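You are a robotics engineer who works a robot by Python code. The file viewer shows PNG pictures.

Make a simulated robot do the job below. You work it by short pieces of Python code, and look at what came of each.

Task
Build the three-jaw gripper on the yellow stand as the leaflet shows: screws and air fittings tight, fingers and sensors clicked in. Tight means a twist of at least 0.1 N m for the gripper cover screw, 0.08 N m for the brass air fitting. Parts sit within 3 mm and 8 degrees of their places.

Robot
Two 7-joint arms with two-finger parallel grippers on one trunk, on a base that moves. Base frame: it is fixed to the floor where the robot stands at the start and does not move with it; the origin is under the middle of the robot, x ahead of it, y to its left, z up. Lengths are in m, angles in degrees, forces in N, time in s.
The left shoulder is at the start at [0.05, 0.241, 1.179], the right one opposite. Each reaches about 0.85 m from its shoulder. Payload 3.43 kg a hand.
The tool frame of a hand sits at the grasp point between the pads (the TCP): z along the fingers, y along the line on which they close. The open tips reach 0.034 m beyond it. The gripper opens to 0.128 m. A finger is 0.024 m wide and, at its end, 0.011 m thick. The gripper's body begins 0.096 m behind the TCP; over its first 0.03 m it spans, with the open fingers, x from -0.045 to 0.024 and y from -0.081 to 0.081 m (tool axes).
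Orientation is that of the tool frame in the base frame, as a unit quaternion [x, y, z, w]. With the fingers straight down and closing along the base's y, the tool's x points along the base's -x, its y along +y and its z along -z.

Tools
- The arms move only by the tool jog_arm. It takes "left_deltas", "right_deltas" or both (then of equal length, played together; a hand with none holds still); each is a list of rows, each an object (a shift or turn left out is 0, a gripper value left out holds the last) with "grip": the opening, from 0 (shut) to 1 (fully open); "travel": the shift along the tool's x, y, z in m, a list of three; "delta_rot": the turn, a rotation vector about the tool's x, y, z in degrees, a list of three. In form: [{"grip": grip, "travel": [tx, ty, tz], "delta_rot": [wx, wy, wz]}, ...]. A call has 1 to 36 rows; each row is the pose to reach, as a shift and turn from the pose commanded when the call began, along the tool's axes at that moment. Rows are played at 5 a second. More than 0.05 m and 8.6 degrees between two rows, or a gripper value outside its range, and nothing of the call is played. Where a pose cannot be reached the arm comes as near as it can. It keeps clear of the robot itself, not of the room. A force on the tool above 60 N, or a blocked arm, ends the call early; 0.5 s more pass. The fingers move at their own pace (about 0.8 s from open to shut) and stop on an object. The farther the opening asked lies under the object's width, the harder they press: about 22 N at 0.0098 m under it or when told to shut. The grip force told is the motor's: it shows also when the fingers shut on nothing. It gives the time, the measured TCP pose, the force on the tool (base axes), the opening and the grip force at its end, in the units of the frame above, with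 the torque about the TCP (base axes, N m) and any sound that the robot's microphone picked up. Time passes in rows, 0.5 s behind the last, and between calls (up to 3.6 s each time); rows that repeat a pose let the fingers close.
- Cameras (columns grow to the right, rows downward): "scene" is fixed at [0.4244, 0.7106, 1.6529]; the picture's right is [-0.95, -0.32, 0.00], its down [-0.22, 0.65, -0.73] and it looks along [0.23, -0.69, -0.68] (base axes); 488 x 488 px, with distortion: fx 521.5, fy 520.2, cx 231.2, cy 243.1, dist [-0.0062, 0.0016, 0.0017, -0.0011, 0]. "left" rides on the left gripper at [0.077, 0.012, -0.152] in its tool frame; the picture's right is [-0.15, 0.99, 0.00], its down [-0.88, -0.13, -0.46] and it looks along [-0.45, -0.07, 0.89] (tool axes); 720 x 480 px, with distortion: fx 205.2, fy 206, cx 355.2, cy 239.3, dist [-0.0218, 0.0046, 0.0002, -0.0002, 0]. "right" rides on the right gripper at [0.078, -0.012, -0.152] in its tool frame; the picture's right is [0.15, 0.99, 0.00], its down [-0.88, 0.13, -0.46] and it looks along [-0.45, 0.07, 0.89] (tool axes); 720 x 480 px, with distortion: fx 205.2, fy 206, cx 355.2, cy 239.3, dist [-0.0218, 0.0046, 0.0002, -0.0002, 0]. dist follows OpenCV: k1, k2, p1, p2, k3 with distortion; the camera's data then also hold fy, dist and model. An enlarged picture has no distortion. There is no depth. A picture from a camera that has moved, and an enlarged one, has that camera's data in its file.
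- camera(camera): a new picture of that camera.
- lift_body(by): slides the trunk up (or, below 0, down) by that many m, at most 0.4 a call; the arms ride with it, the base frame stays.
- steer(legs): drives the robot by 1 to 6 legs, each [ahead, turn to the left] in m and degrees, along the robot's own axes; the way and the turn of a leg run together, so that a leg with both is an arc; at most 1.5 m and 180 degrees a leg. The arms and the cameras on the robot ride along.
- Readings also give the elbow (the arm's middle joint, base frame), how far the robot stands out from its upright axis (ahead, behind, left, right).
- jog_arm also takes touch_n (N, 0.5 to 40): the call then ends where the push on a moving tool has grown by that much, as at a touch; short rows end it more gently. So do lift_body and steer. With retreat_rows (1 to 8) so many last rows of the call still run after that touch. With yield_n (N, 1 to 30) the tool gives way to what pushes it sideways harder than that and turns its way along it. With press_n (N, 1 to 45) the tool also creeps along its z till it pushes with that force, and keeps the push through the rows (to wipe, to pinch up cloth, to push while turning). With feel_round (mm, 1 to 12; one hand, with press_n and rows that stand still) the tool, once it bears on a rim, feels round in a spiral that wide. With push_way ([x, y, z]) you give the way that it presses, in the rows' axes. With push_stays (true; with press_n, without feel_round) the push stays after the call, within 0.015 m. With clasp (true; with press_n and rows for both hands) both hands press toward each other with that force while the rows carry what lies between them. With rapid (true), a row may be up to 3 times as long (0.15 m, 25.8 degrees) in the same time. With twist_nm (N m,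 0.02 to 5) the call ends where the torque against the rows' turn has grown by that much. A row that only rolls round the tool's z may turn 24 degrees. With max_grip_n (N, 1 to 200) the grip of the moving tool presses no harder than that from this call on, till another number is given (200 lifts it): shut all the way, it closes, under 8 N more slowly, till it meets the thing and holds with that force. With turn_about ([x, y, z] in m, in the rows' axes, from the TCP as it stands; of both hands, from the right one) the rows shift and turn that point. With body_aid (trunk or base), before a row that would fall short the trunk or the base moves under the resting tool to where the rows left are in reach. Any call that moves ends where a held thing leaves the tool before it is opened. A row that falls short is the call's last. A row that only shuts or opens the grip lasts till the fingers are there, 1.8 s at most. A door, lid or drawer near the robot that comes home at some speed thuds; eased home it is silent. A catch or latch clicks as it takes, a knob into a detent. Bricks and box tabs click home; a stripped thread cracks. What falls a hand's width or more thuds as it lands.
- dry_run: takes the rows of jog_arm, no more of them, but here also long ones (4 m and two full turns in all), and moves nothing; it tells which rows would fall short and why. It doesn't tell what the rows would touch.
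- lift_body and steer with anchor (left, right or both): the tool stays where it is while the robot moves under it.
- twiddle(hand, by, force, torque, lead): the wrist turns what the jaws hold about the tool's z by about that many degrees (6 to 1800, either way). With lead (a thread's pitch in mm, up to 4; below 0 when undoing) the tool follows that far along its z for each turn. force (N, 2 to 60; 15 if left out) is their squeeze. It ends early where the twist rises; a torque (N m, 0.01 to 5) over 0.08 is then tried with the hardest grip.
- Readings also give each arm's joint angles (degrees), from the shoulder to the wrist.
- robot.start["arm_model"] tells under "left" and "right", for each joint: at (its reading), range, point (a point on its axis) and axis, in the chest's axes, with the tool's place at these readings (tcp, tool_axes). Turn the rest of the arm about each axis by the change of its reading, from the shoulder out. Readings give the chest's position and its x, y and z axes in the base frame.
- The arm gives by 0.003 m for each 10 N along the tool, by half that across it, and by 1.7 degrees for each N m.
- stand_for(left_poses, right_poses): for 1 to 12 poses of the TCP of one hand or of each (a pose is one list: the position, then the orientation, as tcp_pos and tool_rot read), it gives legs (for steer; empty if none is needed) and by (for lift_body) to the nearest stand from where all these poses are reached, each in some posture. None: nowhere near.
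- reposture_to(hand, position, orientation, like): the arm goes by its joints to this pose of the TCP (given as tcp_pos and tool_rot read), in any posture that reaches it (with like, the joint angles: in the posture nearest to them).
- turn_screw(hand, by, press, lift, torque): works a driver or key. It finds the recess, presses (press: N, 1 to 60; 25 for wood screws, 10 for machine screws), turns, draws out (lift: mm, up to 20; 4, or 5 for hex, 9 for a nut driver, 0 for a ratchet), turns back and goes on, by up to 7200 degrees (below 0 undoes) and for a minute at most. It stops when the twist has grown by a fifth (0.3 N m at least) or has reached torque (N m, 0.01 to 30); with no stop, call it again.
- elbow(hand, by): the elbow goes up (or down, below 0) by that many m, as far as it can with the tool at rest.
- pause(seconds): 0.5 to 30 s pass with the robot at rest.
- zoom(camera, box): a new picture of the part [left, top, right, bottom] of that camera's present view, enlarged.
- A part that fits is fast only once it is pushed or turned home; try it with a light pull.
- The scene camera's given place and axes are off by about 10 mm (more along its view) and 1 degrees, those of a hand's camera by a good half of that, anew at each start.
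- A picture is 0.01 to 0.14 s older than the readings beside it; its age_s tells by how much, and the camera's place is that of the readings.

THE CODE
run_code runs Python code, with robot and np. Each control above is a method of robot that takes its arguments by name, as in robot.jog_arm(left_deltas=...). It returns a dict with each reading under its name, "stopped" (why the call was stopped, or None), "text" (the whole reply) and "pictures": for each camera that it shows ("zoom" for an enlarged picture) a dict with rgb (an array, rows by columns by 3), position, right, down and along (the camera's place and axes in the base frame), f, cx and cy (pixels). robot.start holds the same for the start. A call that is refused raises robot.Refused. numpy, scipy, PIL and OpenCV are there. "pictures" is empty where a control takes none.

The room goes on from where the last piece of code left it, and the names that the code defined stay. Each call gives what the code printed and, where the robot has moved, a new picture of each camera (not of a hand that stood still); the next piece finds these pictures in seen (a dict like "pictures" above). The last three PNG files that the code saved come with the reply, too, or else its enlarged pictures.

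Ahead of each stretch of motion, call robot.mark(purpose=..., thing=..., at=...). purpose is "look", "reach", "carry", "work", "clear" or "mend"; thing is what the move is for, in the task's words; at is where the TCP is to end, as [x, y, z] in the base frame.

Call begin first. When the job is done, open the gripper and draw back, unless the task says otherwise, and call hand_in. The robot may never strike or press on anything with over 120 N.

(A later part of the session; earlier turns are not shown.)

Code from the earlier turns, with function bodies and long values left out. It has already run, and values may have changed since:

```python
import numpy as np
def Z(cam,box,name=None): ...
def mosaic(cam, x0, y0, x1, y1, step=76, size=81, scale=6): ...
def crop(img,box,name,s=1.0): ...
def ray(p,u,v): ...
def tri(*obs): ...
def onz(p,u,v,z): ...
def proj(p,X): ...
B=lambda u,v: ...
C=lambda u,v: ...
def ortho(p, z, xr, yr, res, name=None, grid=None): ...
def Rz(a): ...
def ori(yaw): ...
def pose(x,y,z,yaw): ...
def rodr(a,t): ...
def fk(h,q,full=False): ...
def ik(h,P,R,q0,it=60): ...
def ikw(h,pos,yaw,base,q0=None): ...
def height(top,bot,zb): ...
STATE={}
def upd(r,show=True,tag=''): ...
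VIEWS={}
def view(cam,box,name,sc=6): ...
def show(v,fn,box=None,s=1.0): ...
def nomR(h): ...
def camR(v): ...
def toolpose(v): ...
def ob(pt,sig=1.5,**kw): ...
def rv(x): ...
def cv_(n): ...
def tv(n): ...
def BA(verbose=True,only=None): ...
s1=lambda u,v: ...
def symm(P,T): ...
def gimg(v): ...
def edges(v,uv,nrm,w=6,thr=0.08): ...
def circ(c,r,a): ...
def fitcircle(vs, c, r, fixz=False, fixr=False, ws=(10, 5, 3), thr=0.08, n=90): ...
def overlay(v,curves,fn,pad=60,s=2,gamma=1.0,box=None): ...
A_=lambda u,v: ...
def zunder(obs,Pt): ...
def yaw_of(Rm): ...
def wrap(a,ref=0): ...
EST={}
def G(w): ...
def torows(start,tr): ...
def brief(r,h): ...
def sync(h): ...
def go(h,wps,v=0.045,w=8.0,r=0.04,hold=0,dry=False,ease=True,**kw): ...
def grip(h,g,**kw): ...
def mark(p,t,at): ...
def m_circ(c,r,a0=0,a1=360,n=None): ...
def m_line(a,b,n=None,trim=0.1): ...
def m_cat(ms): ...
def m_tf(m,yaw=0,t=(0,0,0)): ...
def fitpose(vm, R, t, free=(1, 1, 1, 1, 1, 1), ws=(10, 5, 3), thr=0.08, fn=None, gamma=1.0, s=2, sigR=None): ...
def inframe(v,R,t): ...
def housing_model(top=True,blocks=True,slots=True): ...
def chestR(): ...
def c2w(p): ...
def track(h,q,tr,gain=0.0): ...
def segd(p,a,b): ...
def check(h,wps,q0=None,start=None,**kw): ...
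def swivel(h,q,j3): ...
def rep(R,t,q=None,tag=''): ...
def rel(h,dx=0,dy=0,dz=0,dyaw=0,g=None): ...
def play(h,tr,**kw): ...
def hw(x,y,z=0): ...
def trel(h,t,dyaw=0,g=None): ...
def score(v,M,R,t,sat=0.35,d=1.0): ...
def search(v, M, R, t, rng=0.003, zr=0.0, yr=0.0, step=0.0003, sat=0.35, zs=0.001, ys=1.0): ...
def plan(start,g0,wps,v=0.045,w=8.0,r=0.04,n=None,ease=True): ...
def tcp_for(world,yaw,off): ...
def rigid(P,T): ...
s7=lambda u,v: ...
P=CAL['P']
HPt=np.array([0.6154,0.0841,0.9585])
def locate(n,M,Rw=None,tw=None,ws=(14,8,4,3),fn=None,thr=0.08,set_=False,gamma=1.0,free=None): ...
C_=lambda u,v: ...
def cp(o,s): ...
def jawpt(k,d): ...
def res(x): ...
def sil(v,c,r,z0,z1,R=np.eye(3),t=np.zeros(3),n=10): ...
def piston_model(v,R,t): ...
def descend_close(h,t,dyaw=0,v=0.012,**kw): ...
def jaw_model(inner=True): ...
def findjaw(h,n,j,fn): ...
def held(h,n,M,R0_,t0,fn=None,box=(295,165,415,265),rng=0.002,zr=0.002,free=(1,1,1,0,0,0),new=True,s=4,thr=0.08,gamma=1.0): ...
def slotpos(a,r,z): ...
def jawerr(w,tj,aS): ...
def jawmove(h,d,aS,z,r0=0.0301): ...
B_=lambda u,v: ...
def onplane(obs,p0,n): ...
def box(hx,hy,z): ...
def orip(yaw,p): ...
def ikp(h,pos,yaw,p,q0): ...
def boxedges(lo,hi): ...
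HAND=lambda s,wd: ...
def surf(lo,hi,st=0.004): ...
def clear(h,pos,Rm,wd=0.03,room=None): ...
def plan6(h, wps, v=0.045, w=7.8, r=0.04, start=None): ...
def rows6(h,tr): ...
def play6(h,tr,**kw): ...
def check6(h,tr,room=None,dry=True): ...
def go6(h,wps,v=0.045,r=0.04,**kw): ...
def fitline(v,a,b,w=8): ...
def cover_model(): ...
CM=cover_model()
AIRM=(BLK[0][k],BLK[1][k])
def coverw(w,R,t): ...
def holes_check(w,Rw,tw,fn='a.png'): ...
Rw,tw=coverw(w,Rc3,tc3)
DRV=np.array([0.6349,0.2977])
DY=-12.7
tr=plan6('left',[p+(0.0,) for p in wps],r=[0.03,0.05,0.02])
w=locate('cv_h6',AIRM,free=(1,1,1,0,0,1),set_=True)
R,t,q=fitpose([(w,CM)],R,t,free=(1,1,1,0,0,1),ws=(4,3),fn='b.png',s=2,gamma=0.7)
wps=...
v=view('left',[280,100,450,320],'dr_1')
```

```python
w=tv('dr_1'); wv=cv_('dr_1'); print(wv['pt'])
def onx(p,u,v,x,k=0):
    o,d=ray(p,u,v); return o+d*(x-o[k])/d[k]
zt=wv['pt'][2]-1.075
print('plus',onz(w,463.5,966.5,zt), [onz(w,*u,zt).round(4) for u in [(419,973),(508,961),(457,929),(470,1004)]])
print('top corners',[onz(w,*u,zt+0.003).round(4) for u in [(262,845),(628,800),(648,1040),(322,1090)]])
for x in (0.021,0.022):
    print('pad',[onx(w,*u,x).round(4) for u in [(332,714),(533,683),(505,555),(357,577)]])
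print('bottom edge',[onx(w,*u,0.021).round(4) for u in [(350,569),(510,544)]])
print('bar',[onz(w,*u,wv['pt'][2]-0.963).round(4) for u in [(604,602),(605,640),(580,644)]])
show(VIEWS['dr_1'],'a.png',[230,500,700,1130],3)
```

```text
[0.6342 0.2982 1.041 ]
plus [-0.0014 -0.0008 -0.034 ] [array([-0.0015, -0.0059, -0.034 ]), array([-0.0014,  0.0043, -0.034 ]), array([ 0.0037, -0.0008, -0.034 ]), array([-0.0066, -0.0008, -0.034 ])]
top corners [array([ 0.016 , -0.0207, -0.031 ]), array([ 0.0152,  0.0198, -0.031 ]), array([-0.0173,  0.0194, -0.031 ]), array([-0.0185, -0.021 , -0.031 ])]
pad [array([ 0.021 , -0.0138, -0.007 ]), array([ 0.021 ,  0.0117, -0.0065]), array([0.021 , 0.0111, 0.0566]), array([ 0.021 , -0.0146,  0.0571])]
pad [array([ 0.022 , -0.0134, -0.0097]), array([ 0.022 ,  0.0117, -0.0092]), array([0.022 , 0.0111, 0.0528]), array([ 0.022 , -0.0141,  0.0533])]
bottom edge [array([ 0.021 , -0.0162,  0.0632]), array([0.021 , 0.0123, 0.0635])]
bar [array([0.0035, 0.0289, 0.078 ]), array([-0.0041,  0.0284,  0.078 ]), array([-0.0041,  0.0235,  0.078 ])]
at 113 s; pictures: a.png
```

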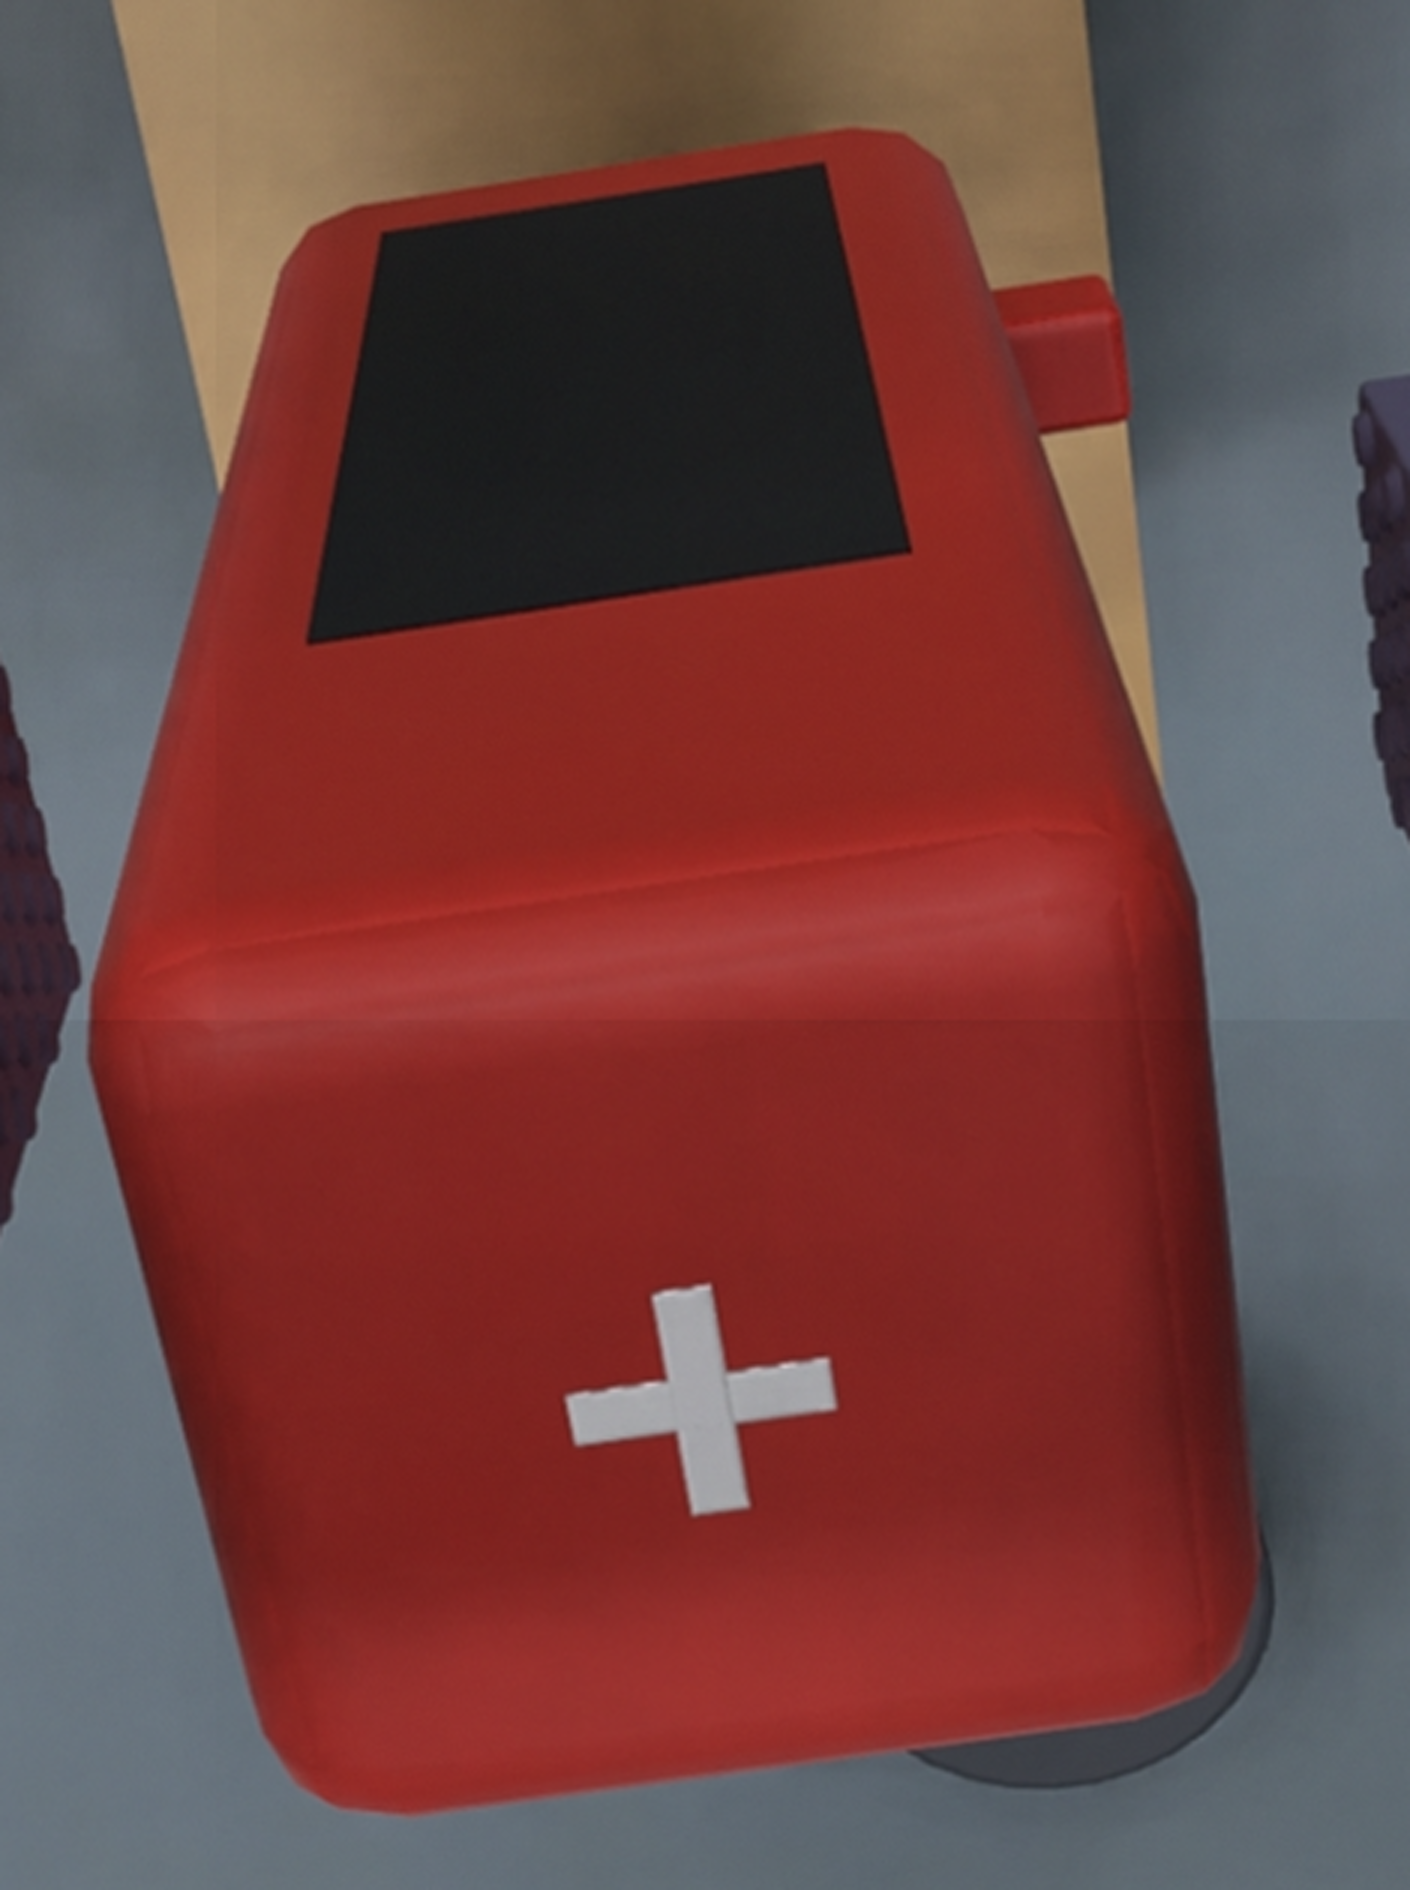

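```python
r=descend_close('left',(-0.001,-0.0012,0.030),v=0.015)
r=grip('left',0.0)
v=view('left',[290,150,430,330],'dr_2'); show(v,'a.png',s=1.5)
```

```text
t 114.7 | stopped: None
  left tcp [0.6354, 0.296, 1.0116] yaw -12.86 tilt [ 0.21 -0.14] est [  0.6356   0.2963   1.01   -12.7   ] F [-1.2, -0.1, 0.4] T [0.04, 0.01, 0.01] w 0.0418 gf 22.1 q [116.5, 86.2, -103.0, 127.2, -80.5, 99.5, -142.7]
  >> left joints allow a turn about the tool's z of: [30.0, -310.0]
t 115.0 | stopped: None
  left tcp [0.6354, 0.296, 1.0116] yaw -12.97 tilt [ 0.21 -0.14] est [  0.6356   0.2963   1.01   -12.7   ] F [-0.3, -0.6, -0.2] T [-0.04, -0.02, 0.0] w 0.0418 gf 22.1 q [116.5, 86.2, -103.0, 127.2, -80.5, 99.4, -142.7]
  >> left joints allow a turn about the tool's z of: [30.0, -310.0]
at 115 s; pictures: scene, left, a.png
```

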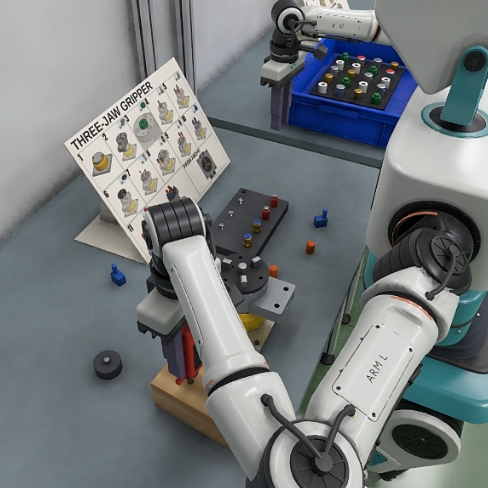

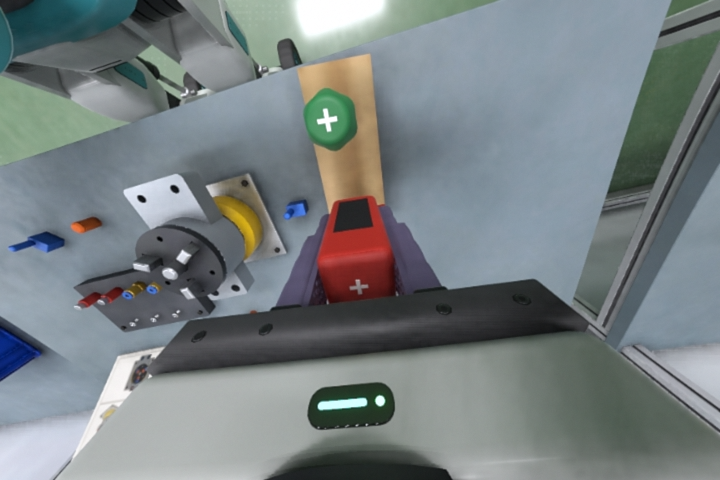

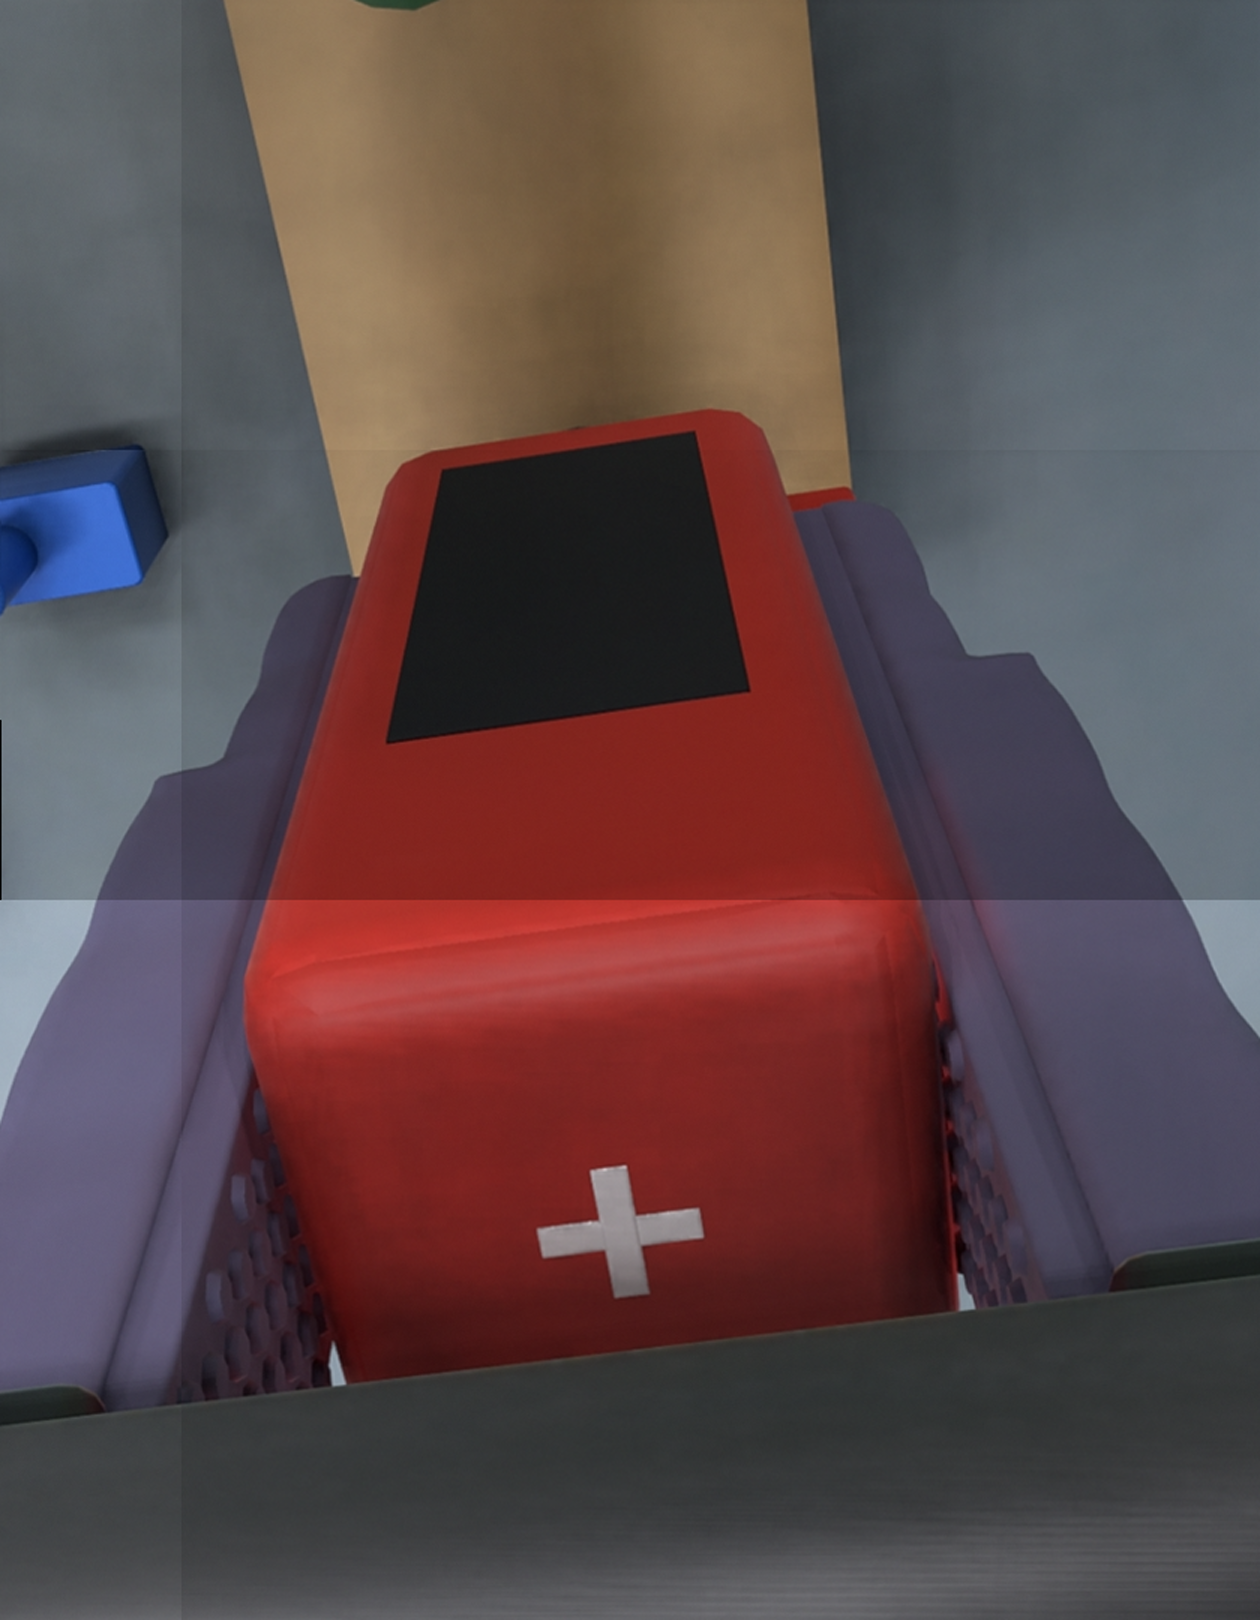

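```python
DRV_HOME=EST['left'].copy(); DRV_READ=np.array(STATE['left_tcp_pos']); print(cv_('dr_2')['pt'])
print({k:np.round(v,4) for k,v in P.items() if k[:3] in('scr','fit','sen','tbL','tbR')})
wps=[rel('left',dz=0.095),(0.745,0.19,1.105,DY),(0.75,0.0,1.095,DY),(0.7258,-0.1161,1.075,DY),(0.7258,-0.1161,1.06,DY)]
tr=plan6('left',[p+(0.0,0.0) for p in wps],r=[0.015,0.06,0.05,0.01]); check6('left',tr); print(tr[:,:3].round(3))
wps2=wps+[(0.7129,-0.2154,1.06,DY),(0.7129,-0.2154,1.02,DY)]
tr=plan6('left',[p+(0.0,0.0) for p in wps2],r=0.01); check6('left',tr)
```

```text
[0.6355 0.2959 1.012 ]
{'fit1': array([ 0.6545, -0.0818,  0.8986]), 'fit2': array([ 0.6476, -0.1312,  0.8986]), 'scr1': array([ 0.7256, -0.1161,  0.8821]), 'scr2': array([ 0.719 , -0.1655,  0.8821]), 'scr3': array([ 0.7126, -0.2151,  0.8821]), 'sen1': array([ 0.6414, -0.1806,  0.9029]), 'sen2': array([ 0.6351, -0.2303,  0.9029]), 'tbL': array([ 0.7418, -0.0763,  0.8742]), 'tbR': array([ 0.718 , -0.2583,  0.8742])}
17 rows, clearance {'red': -20, 'bar': 28, 'green': 51, 'block': 72}
every row is in reach
[[ 0.636  0.296  1.026]
 [ 0.636  0.296  1.057]
 [ 0.638  0.294  1.1  ]
 [ 0.669  0.264  1.105]
 [ 0.701  0.233  1.105]
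 [ 0.728  0.198  1.105]
 [ 0.744  0.157  1.103]
 [ 0.747  0.113  1.101]
 [ 0.748  0.069  1.099]
 [ 0.749  0.024  1.096]
 [ 0.745 -0.02   1.091]
 [ 0.737 -0.063  1.084]
 [ 0.731 -0.093  1.079]
 [ 0.727 -0.112  1.075]
 [ 0.726 -0.116  1.066]
 [ 0.726 -0.116  1.061]
 [ 0.726 -0.116  1.06 ]]
20 rows, clearance {'red': -20, 'bar': 28, 'green': 51, 'block': 72}
every row is in reach
at 115 s; pictures: scene
```

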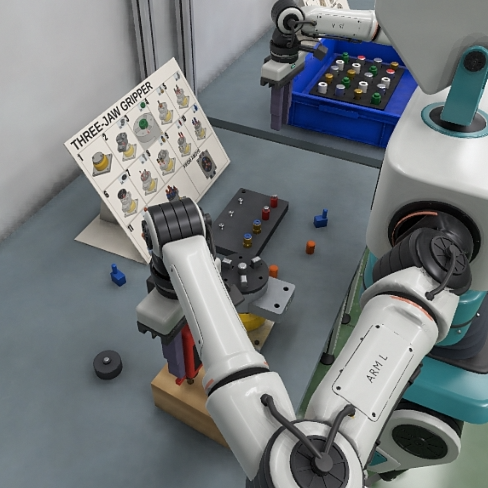

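```python
mark('carry','electric driver',(0.7257,-0.1161,1.035))
e=EST['left']
up=np.array([[e[0],e[1],e[2]+d,e[3],0.0] for d in (0.005,0.016,0.034,0.056,0.08)])
rest=plan(up[-1][:4],0.0,[(e[0],e[1],1.105,DY),(0.745,0.19,1.105,DY),(0.75,0.0,1.095,DY),(0.7257,-0.1161,1.075,DY),(0.7257,-0.1161,1.06,DY)],v=0.042,r=[0.01,0.06,0.05,0.01])
r=play('left',np.vstack([up,rest]))
v=view('left',[290,130,430,250],'sc_1'); show(v,'a.png',s=2)
v=view('right',[490,110,640,230],'sc_1r'); show(v,'b.png',s=2)
```

```text
t 119.5 | stopped: None
  left tcp [0.7249, -0.1161, 1.0588] yaw -12.86 tilt [ 0.21 -0.14] est [  0.7257  -0.1161   1.06   -12.7   ] F [1.0, 0.0, -3.7] T [-0.02, -0.01, 0.0] w 0.0418 gf 22.3 q [112.7, 4.1, -100.3, 74.0, -66.1, 88.3, -116.8]
  >> left joints allow a turn about the tool's z of: [50.0, -290.0]
at 120 s; pictures: scene, left, a.png, b.png
```

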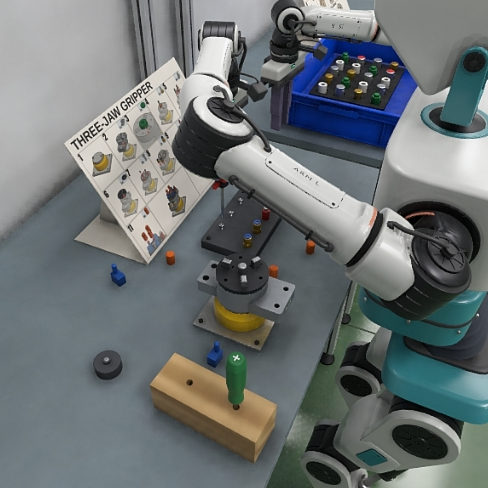

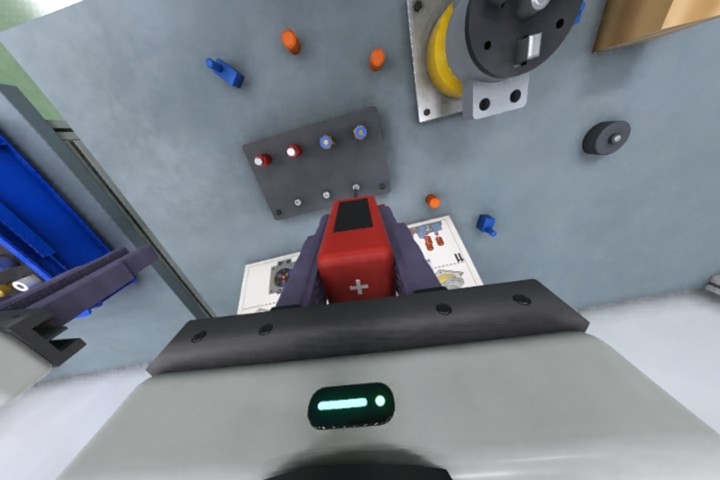

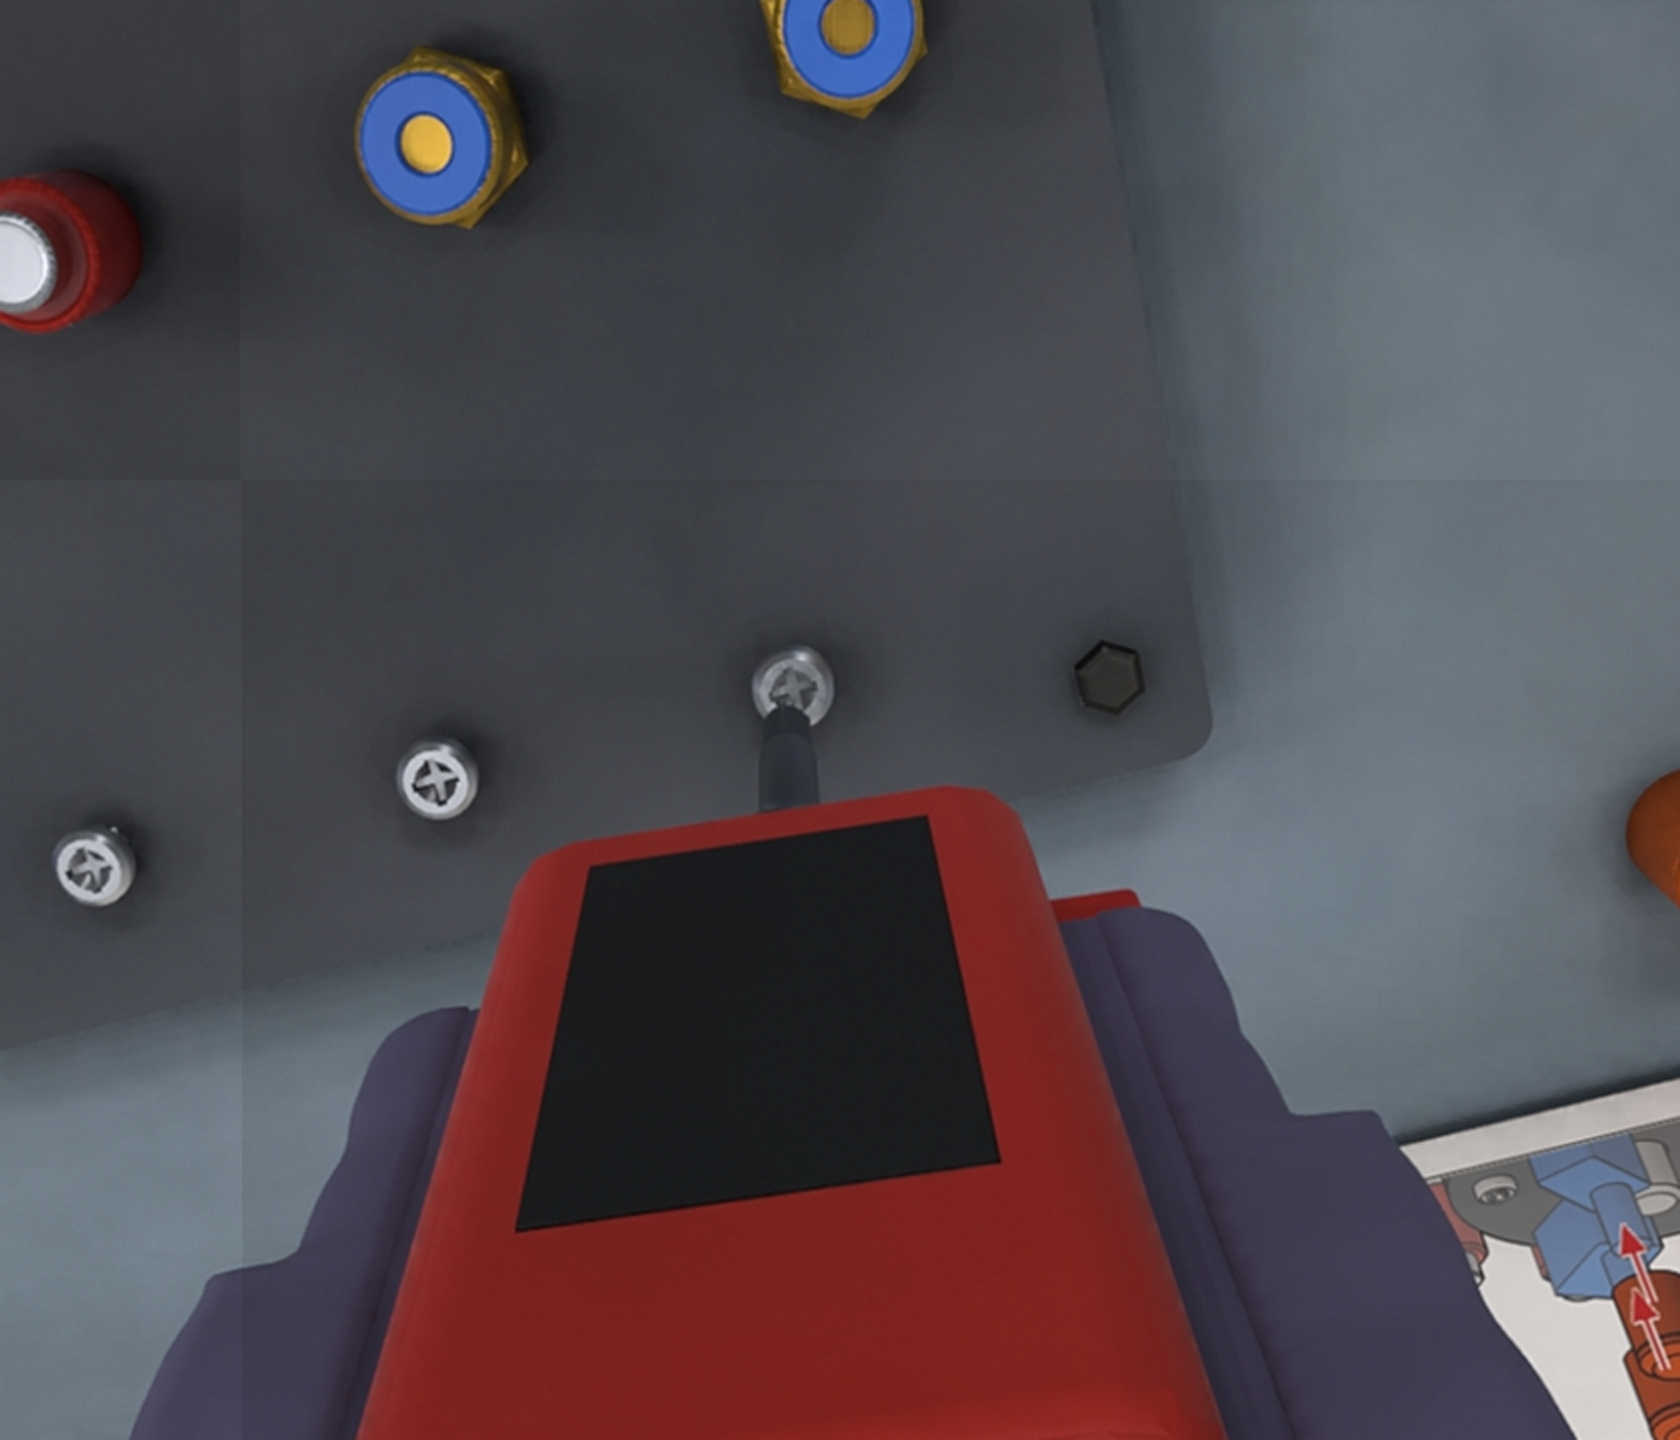

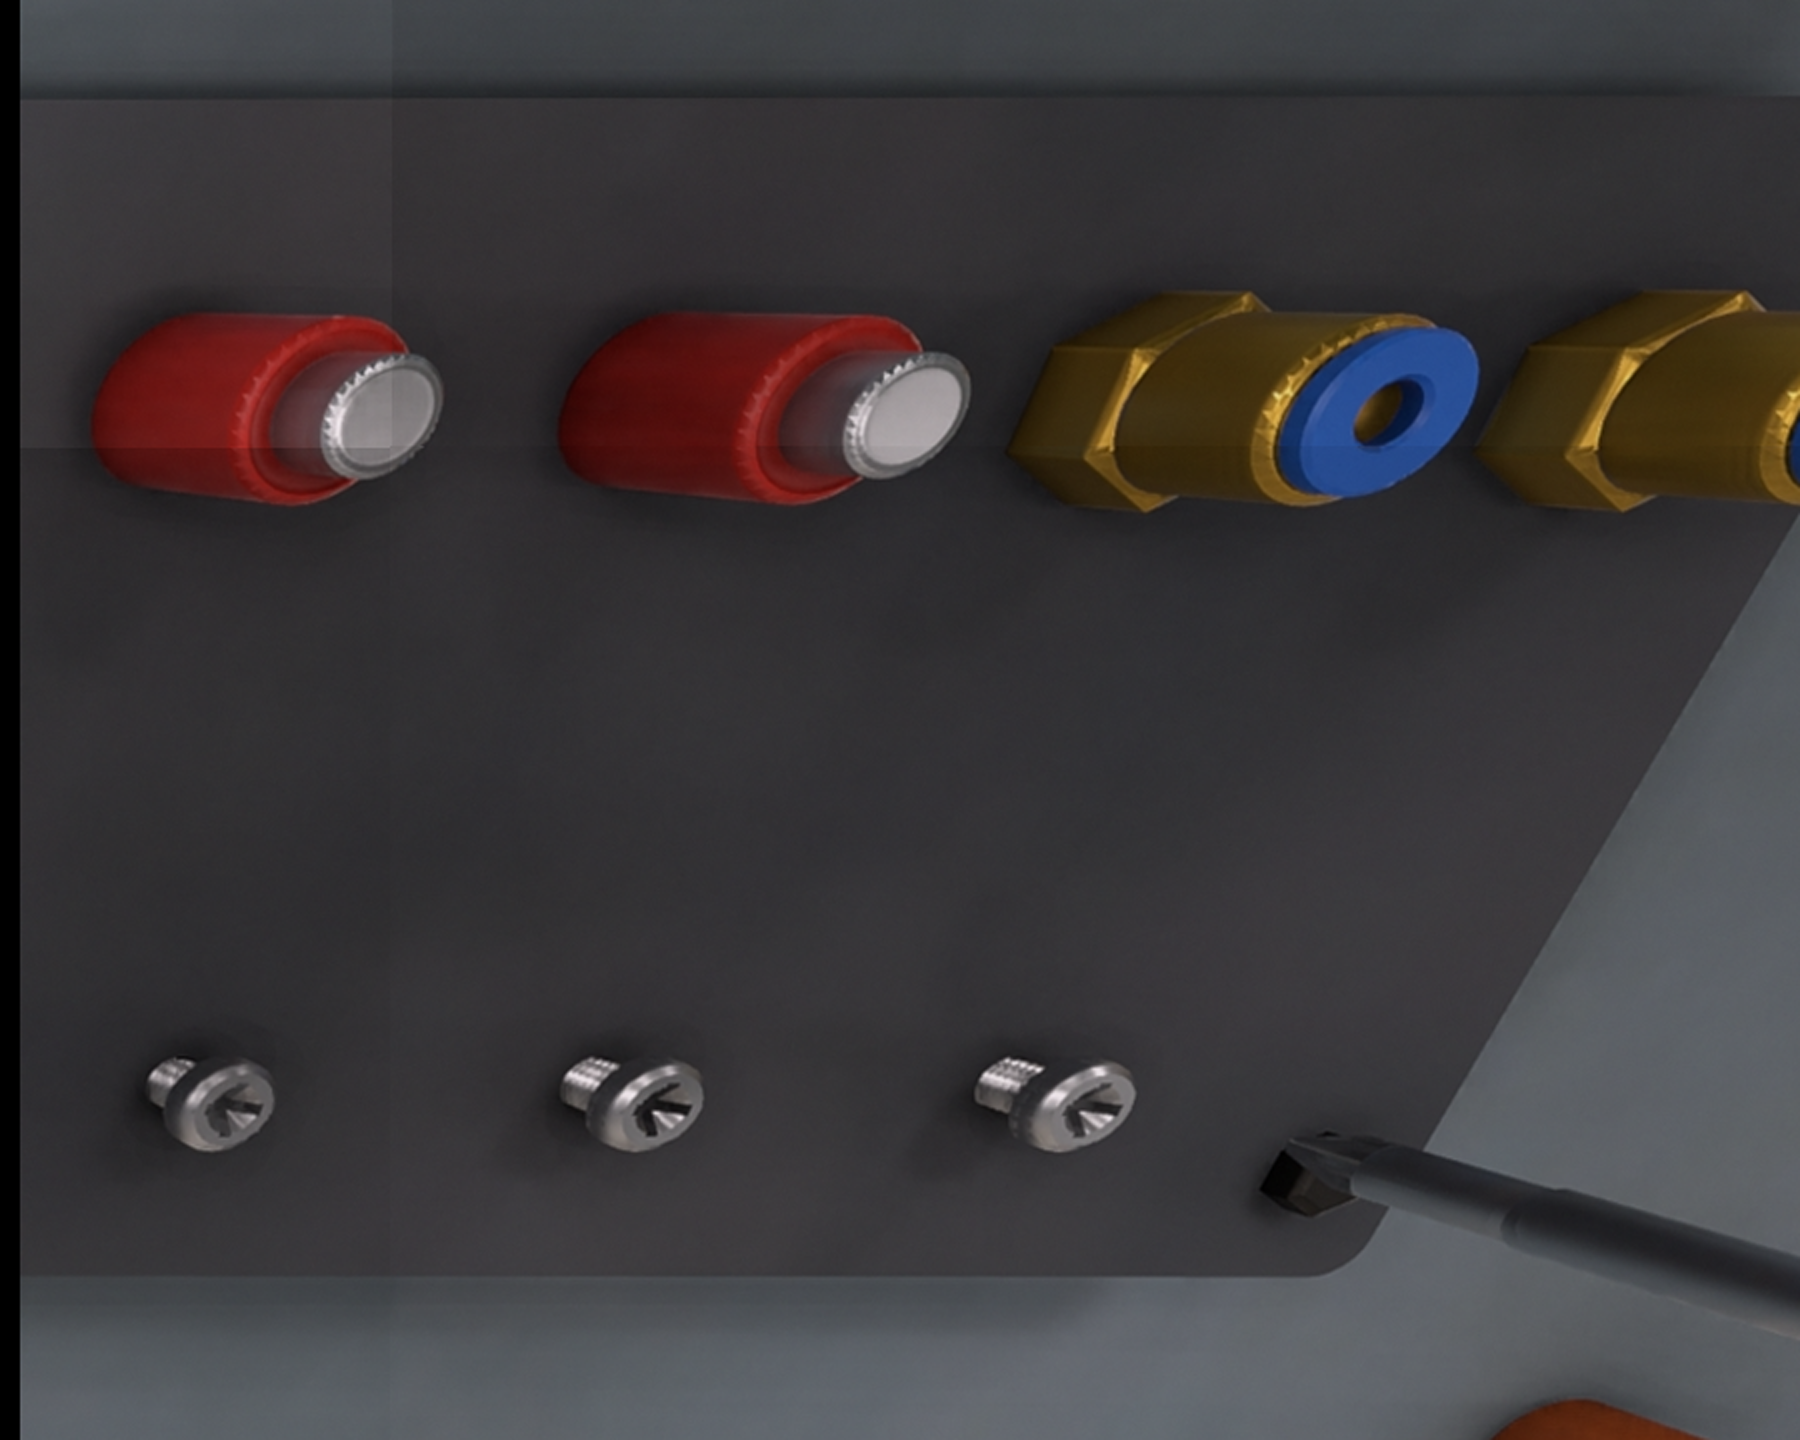

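```python
v=view('scene',[195,170,276,251],'sc_1s'); show(v,'c.png',s=3)
show(VIEWS['sc_1'],'a.png',[360,310,440,420],12)
im=(255*(VIEWS['sc_1r']['rgb']/255.)**0.6).astype(np.uint8); show(im,'b.png',[470,500,800,660],5)
```

```text
at 120 s; pictures: c.png, a.png, b.png
```

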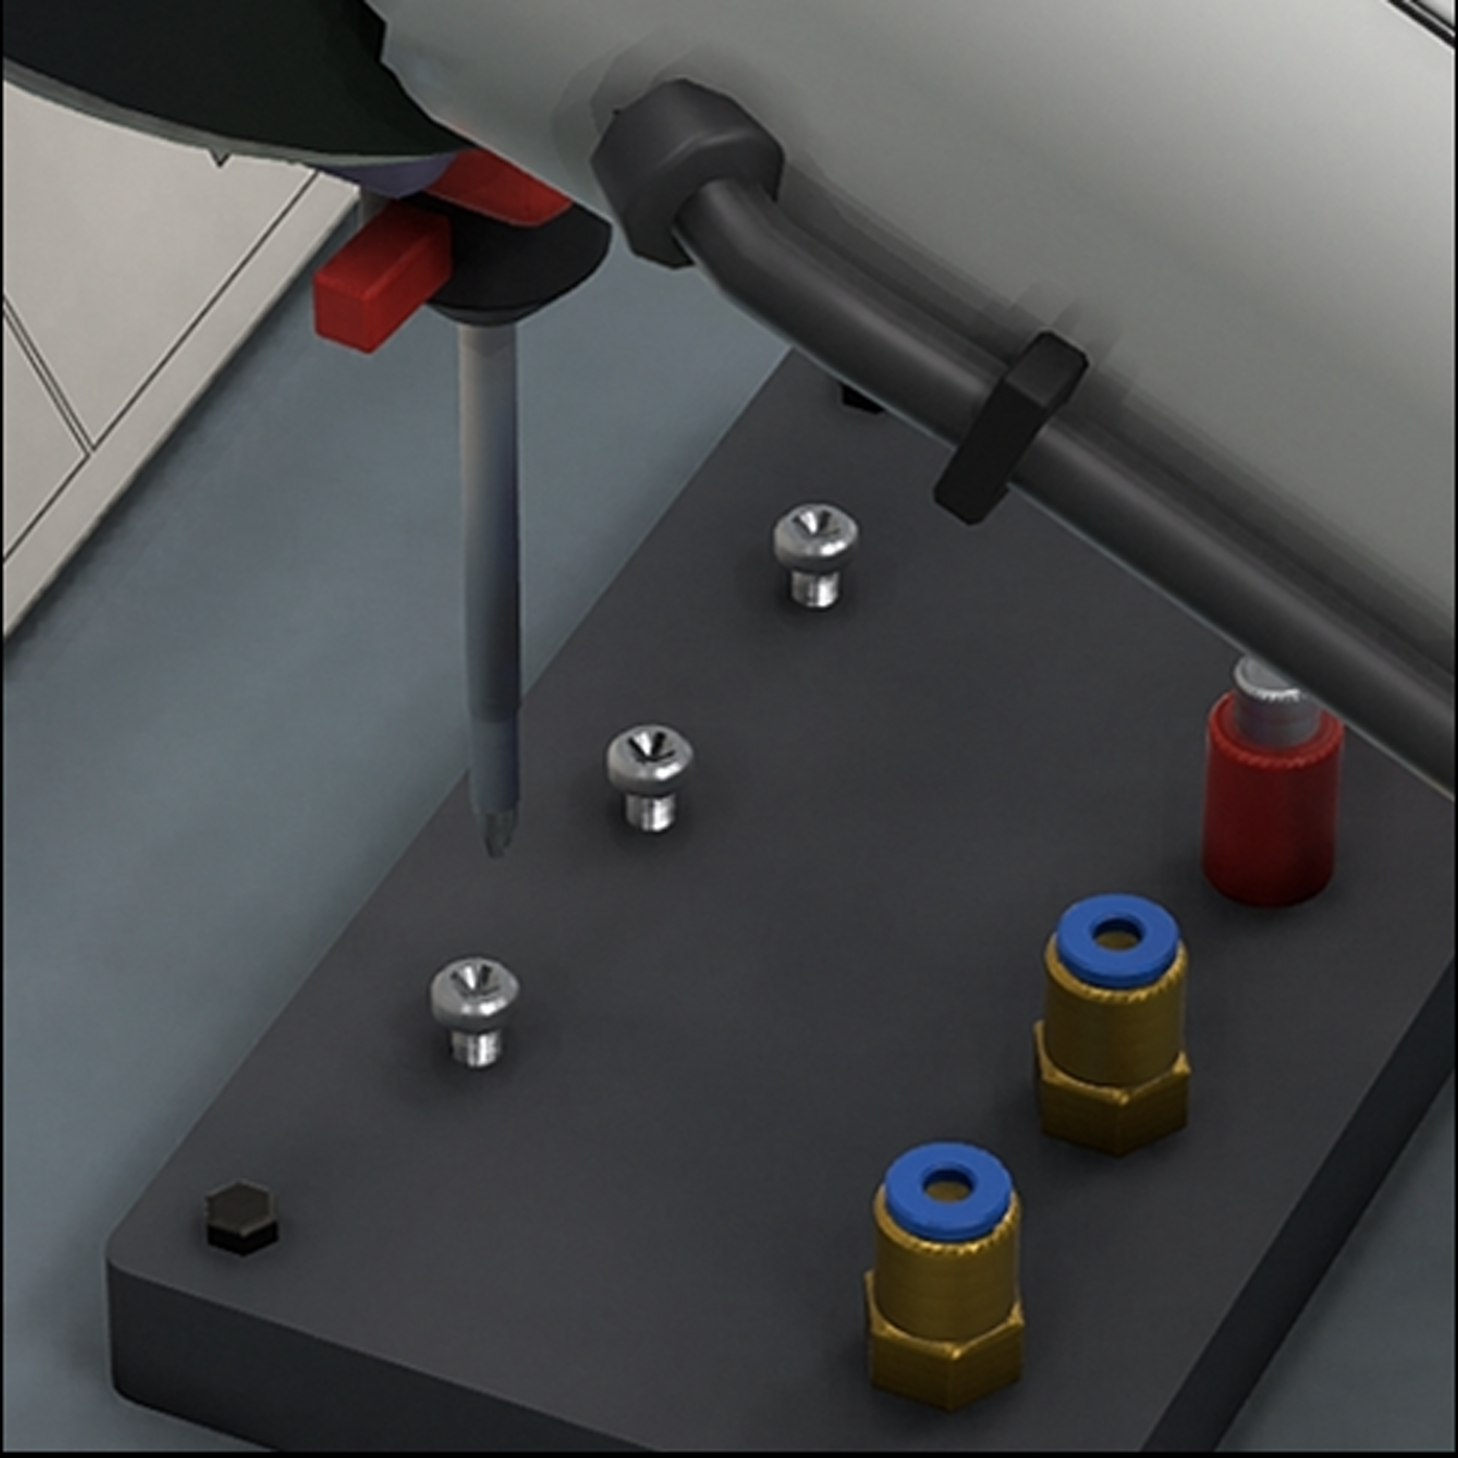

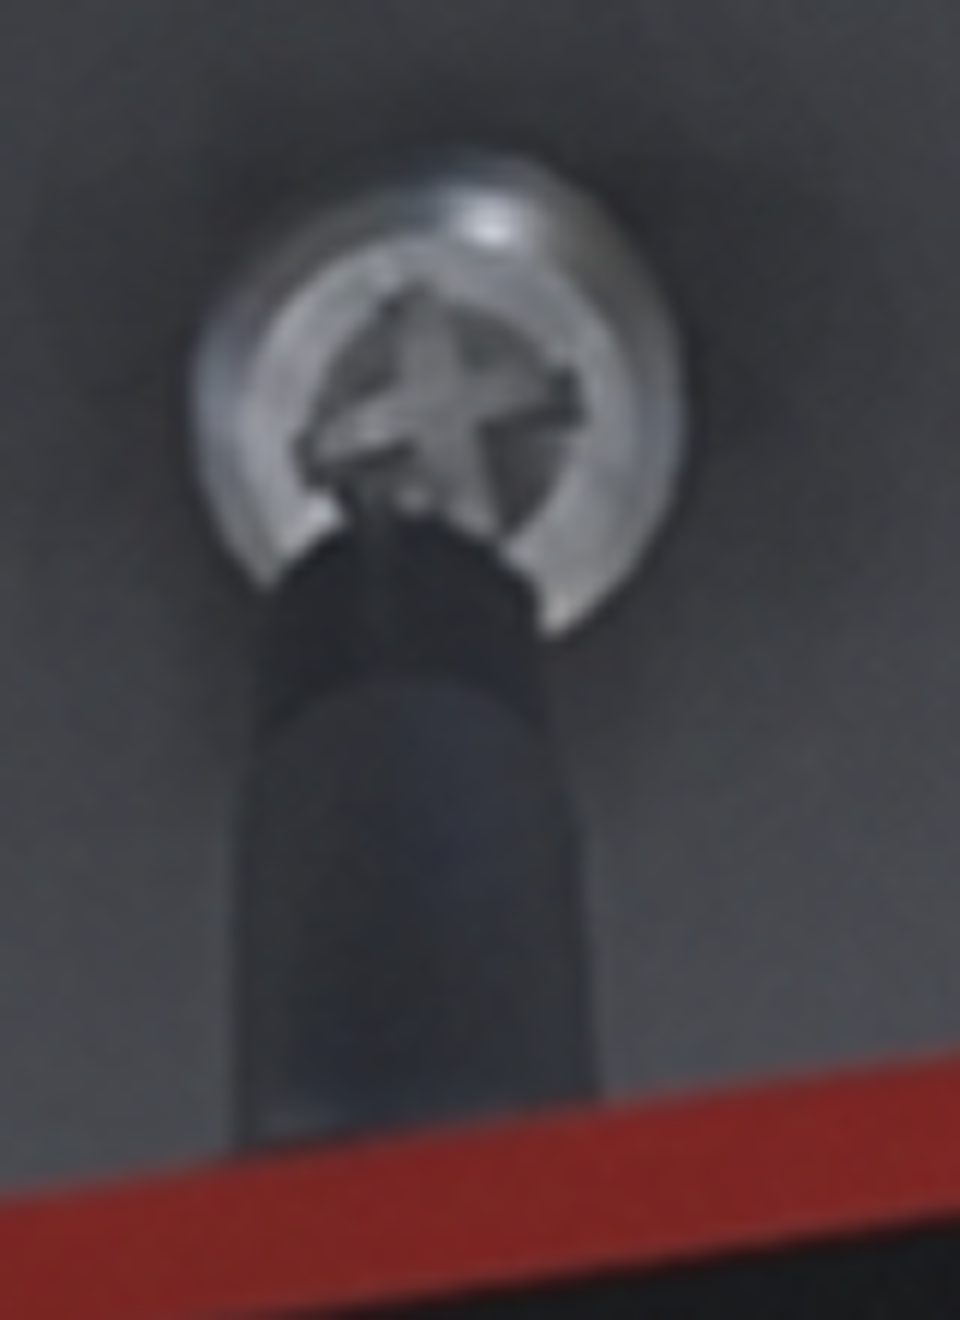

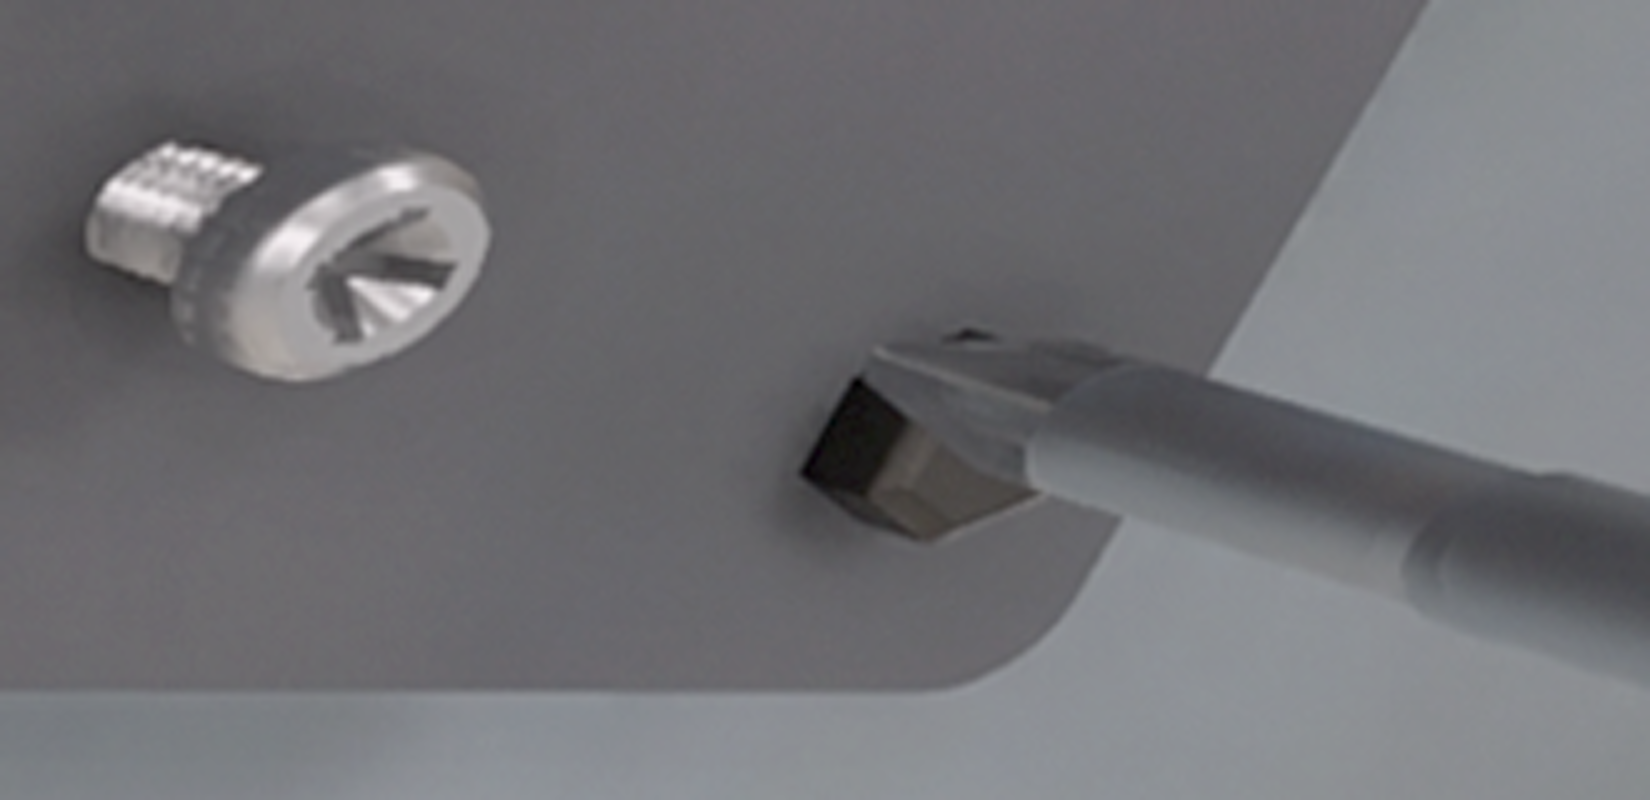

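```python
def anchor(v,uv,X):
    # shift the principal point so that X lands on uv (mean over the points)
    w=dict(v); d=(np.array(uv,float).reshape(-1,2)-proj(v,np.array(X).reshape(-1,3))); print(v['name'],'residual px',d.round(1).tolist()); d=d.mean(0)
    w['cx']=v['cx']+d[0]; w['cy']=v['cy']+d[1]; return w
px=lambda u,v,s,x0=0,y0=0:(x0+(u+0.5)/s-0.5,y0+(v+0.5)/s-0.5)
S=[P['scr1'],P['scr2'],P['scr3']]
ws=anchor(cv_('sc_1s'),[px(475,978,3),px(651,747,3),px(817,523,3)],S)
wr=anchor(cv_('sc_1r'),[px(380,272,5,470,500),px(661,1109,2),px(232,1109,2)],S)
wl=anchor(cv_('sc_1'),[px(438,428,12,360,310),px(437,781,2),px(94,869,2)],S)
print(tri((ws,)+px(475,978,3),(wr,)+px(380,272,5,470,500),(wl,)+px(438,428,12,360,310)))
T2=tri((ws,)+px(497,853,3),(wr,)+px(875,362,5,470,500)); print(T2)
T3=tri((ws,)+px(497,853,3),(wr,)+px(875,362,5,470,500),(wl,)+px(390,535,12,360,310)); print(T3)
print('pt',wl['pt'],'tip in tool',wl['Rt'].T@(T3[0]-wl['pt']), 'offset to screw',(T3[0]-P['scr1'])*1000)
# shaft in the left view: centre line at the body's edge and at the shoulder
w=tv('sc_1')
for u in [(415,1130),(407,830),(400,620)]:
    print([onx(w,*px(*u,12,360,310),x).round(4) for x in (0.0,0.001)])
print('pad',[onx(w,*px(*u,2),0.021).round(4) for u in [(515,1231),(1000,1161),(928,816),(590,867)]])
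w=tv('dr_2'); print('pad before',[onx(w,*px(*u,1.5),0.021).round(4) for u in [(386,743),(750,691),(696,432),(442,470)]])
```

```text
sc_1s residual px [[-0.1, -1.1], [-0.2, -0.6], [-0.1, -1.2]]
sc_1r residual px [[-1.2, -2.0], [-2.5, -0.5], [-1.9, -0.4]]
sc_1 residual px [[-1.5, 2.0], [-0.1, 2.9], [2.5, 2.9]]
(array([ 0.7254, -0.1163,  0.8822]), [0.25, 0.14, 0.24])
(array([ 0.7226, -0.1162,  0.9034]), [0.13, 0.13])
(array([ 0.7225, -0.1164,  0.9034]), [0.19, 0.26, 0.31])
pt [ 0.7245 -0.1166  1.0593] tip in tool [0.0028 0.0002 0.1558] offset to screw [-3.1147 -0.2696 21.2767]
[array([ 0.    , -0.0003,  0.1191]), array([ 0.001 , -0.0002,  0.1155])]
[array([ 0.    , -0.0002,  0.1409]), array([ 0.001 , -0.0001,  0.137 ])]
[array([ 0.    , -0.0002,  0.158 ]), array([ 0.001 , -0.0001,  0.1539])]
pad [array([ 0.021 , -0.0135, -0.031 ]), array([ 0.021 ,  0.013 , -0.0309]), array([0.021 , 0.0131, 0.0355]), array([ 0.021 , -0.0136,  0.0356])]
pad before [array([ 0.021 , -0.0135, -0.031 ]), array([ 0.021 ,  0.013 , -0.0309]), array([0.021 , 0.0131, 0.0354]), array([ 0.021 , -0.0136,  0.0356])]
at 120 s; pictures: none, as the robot has not moved
```

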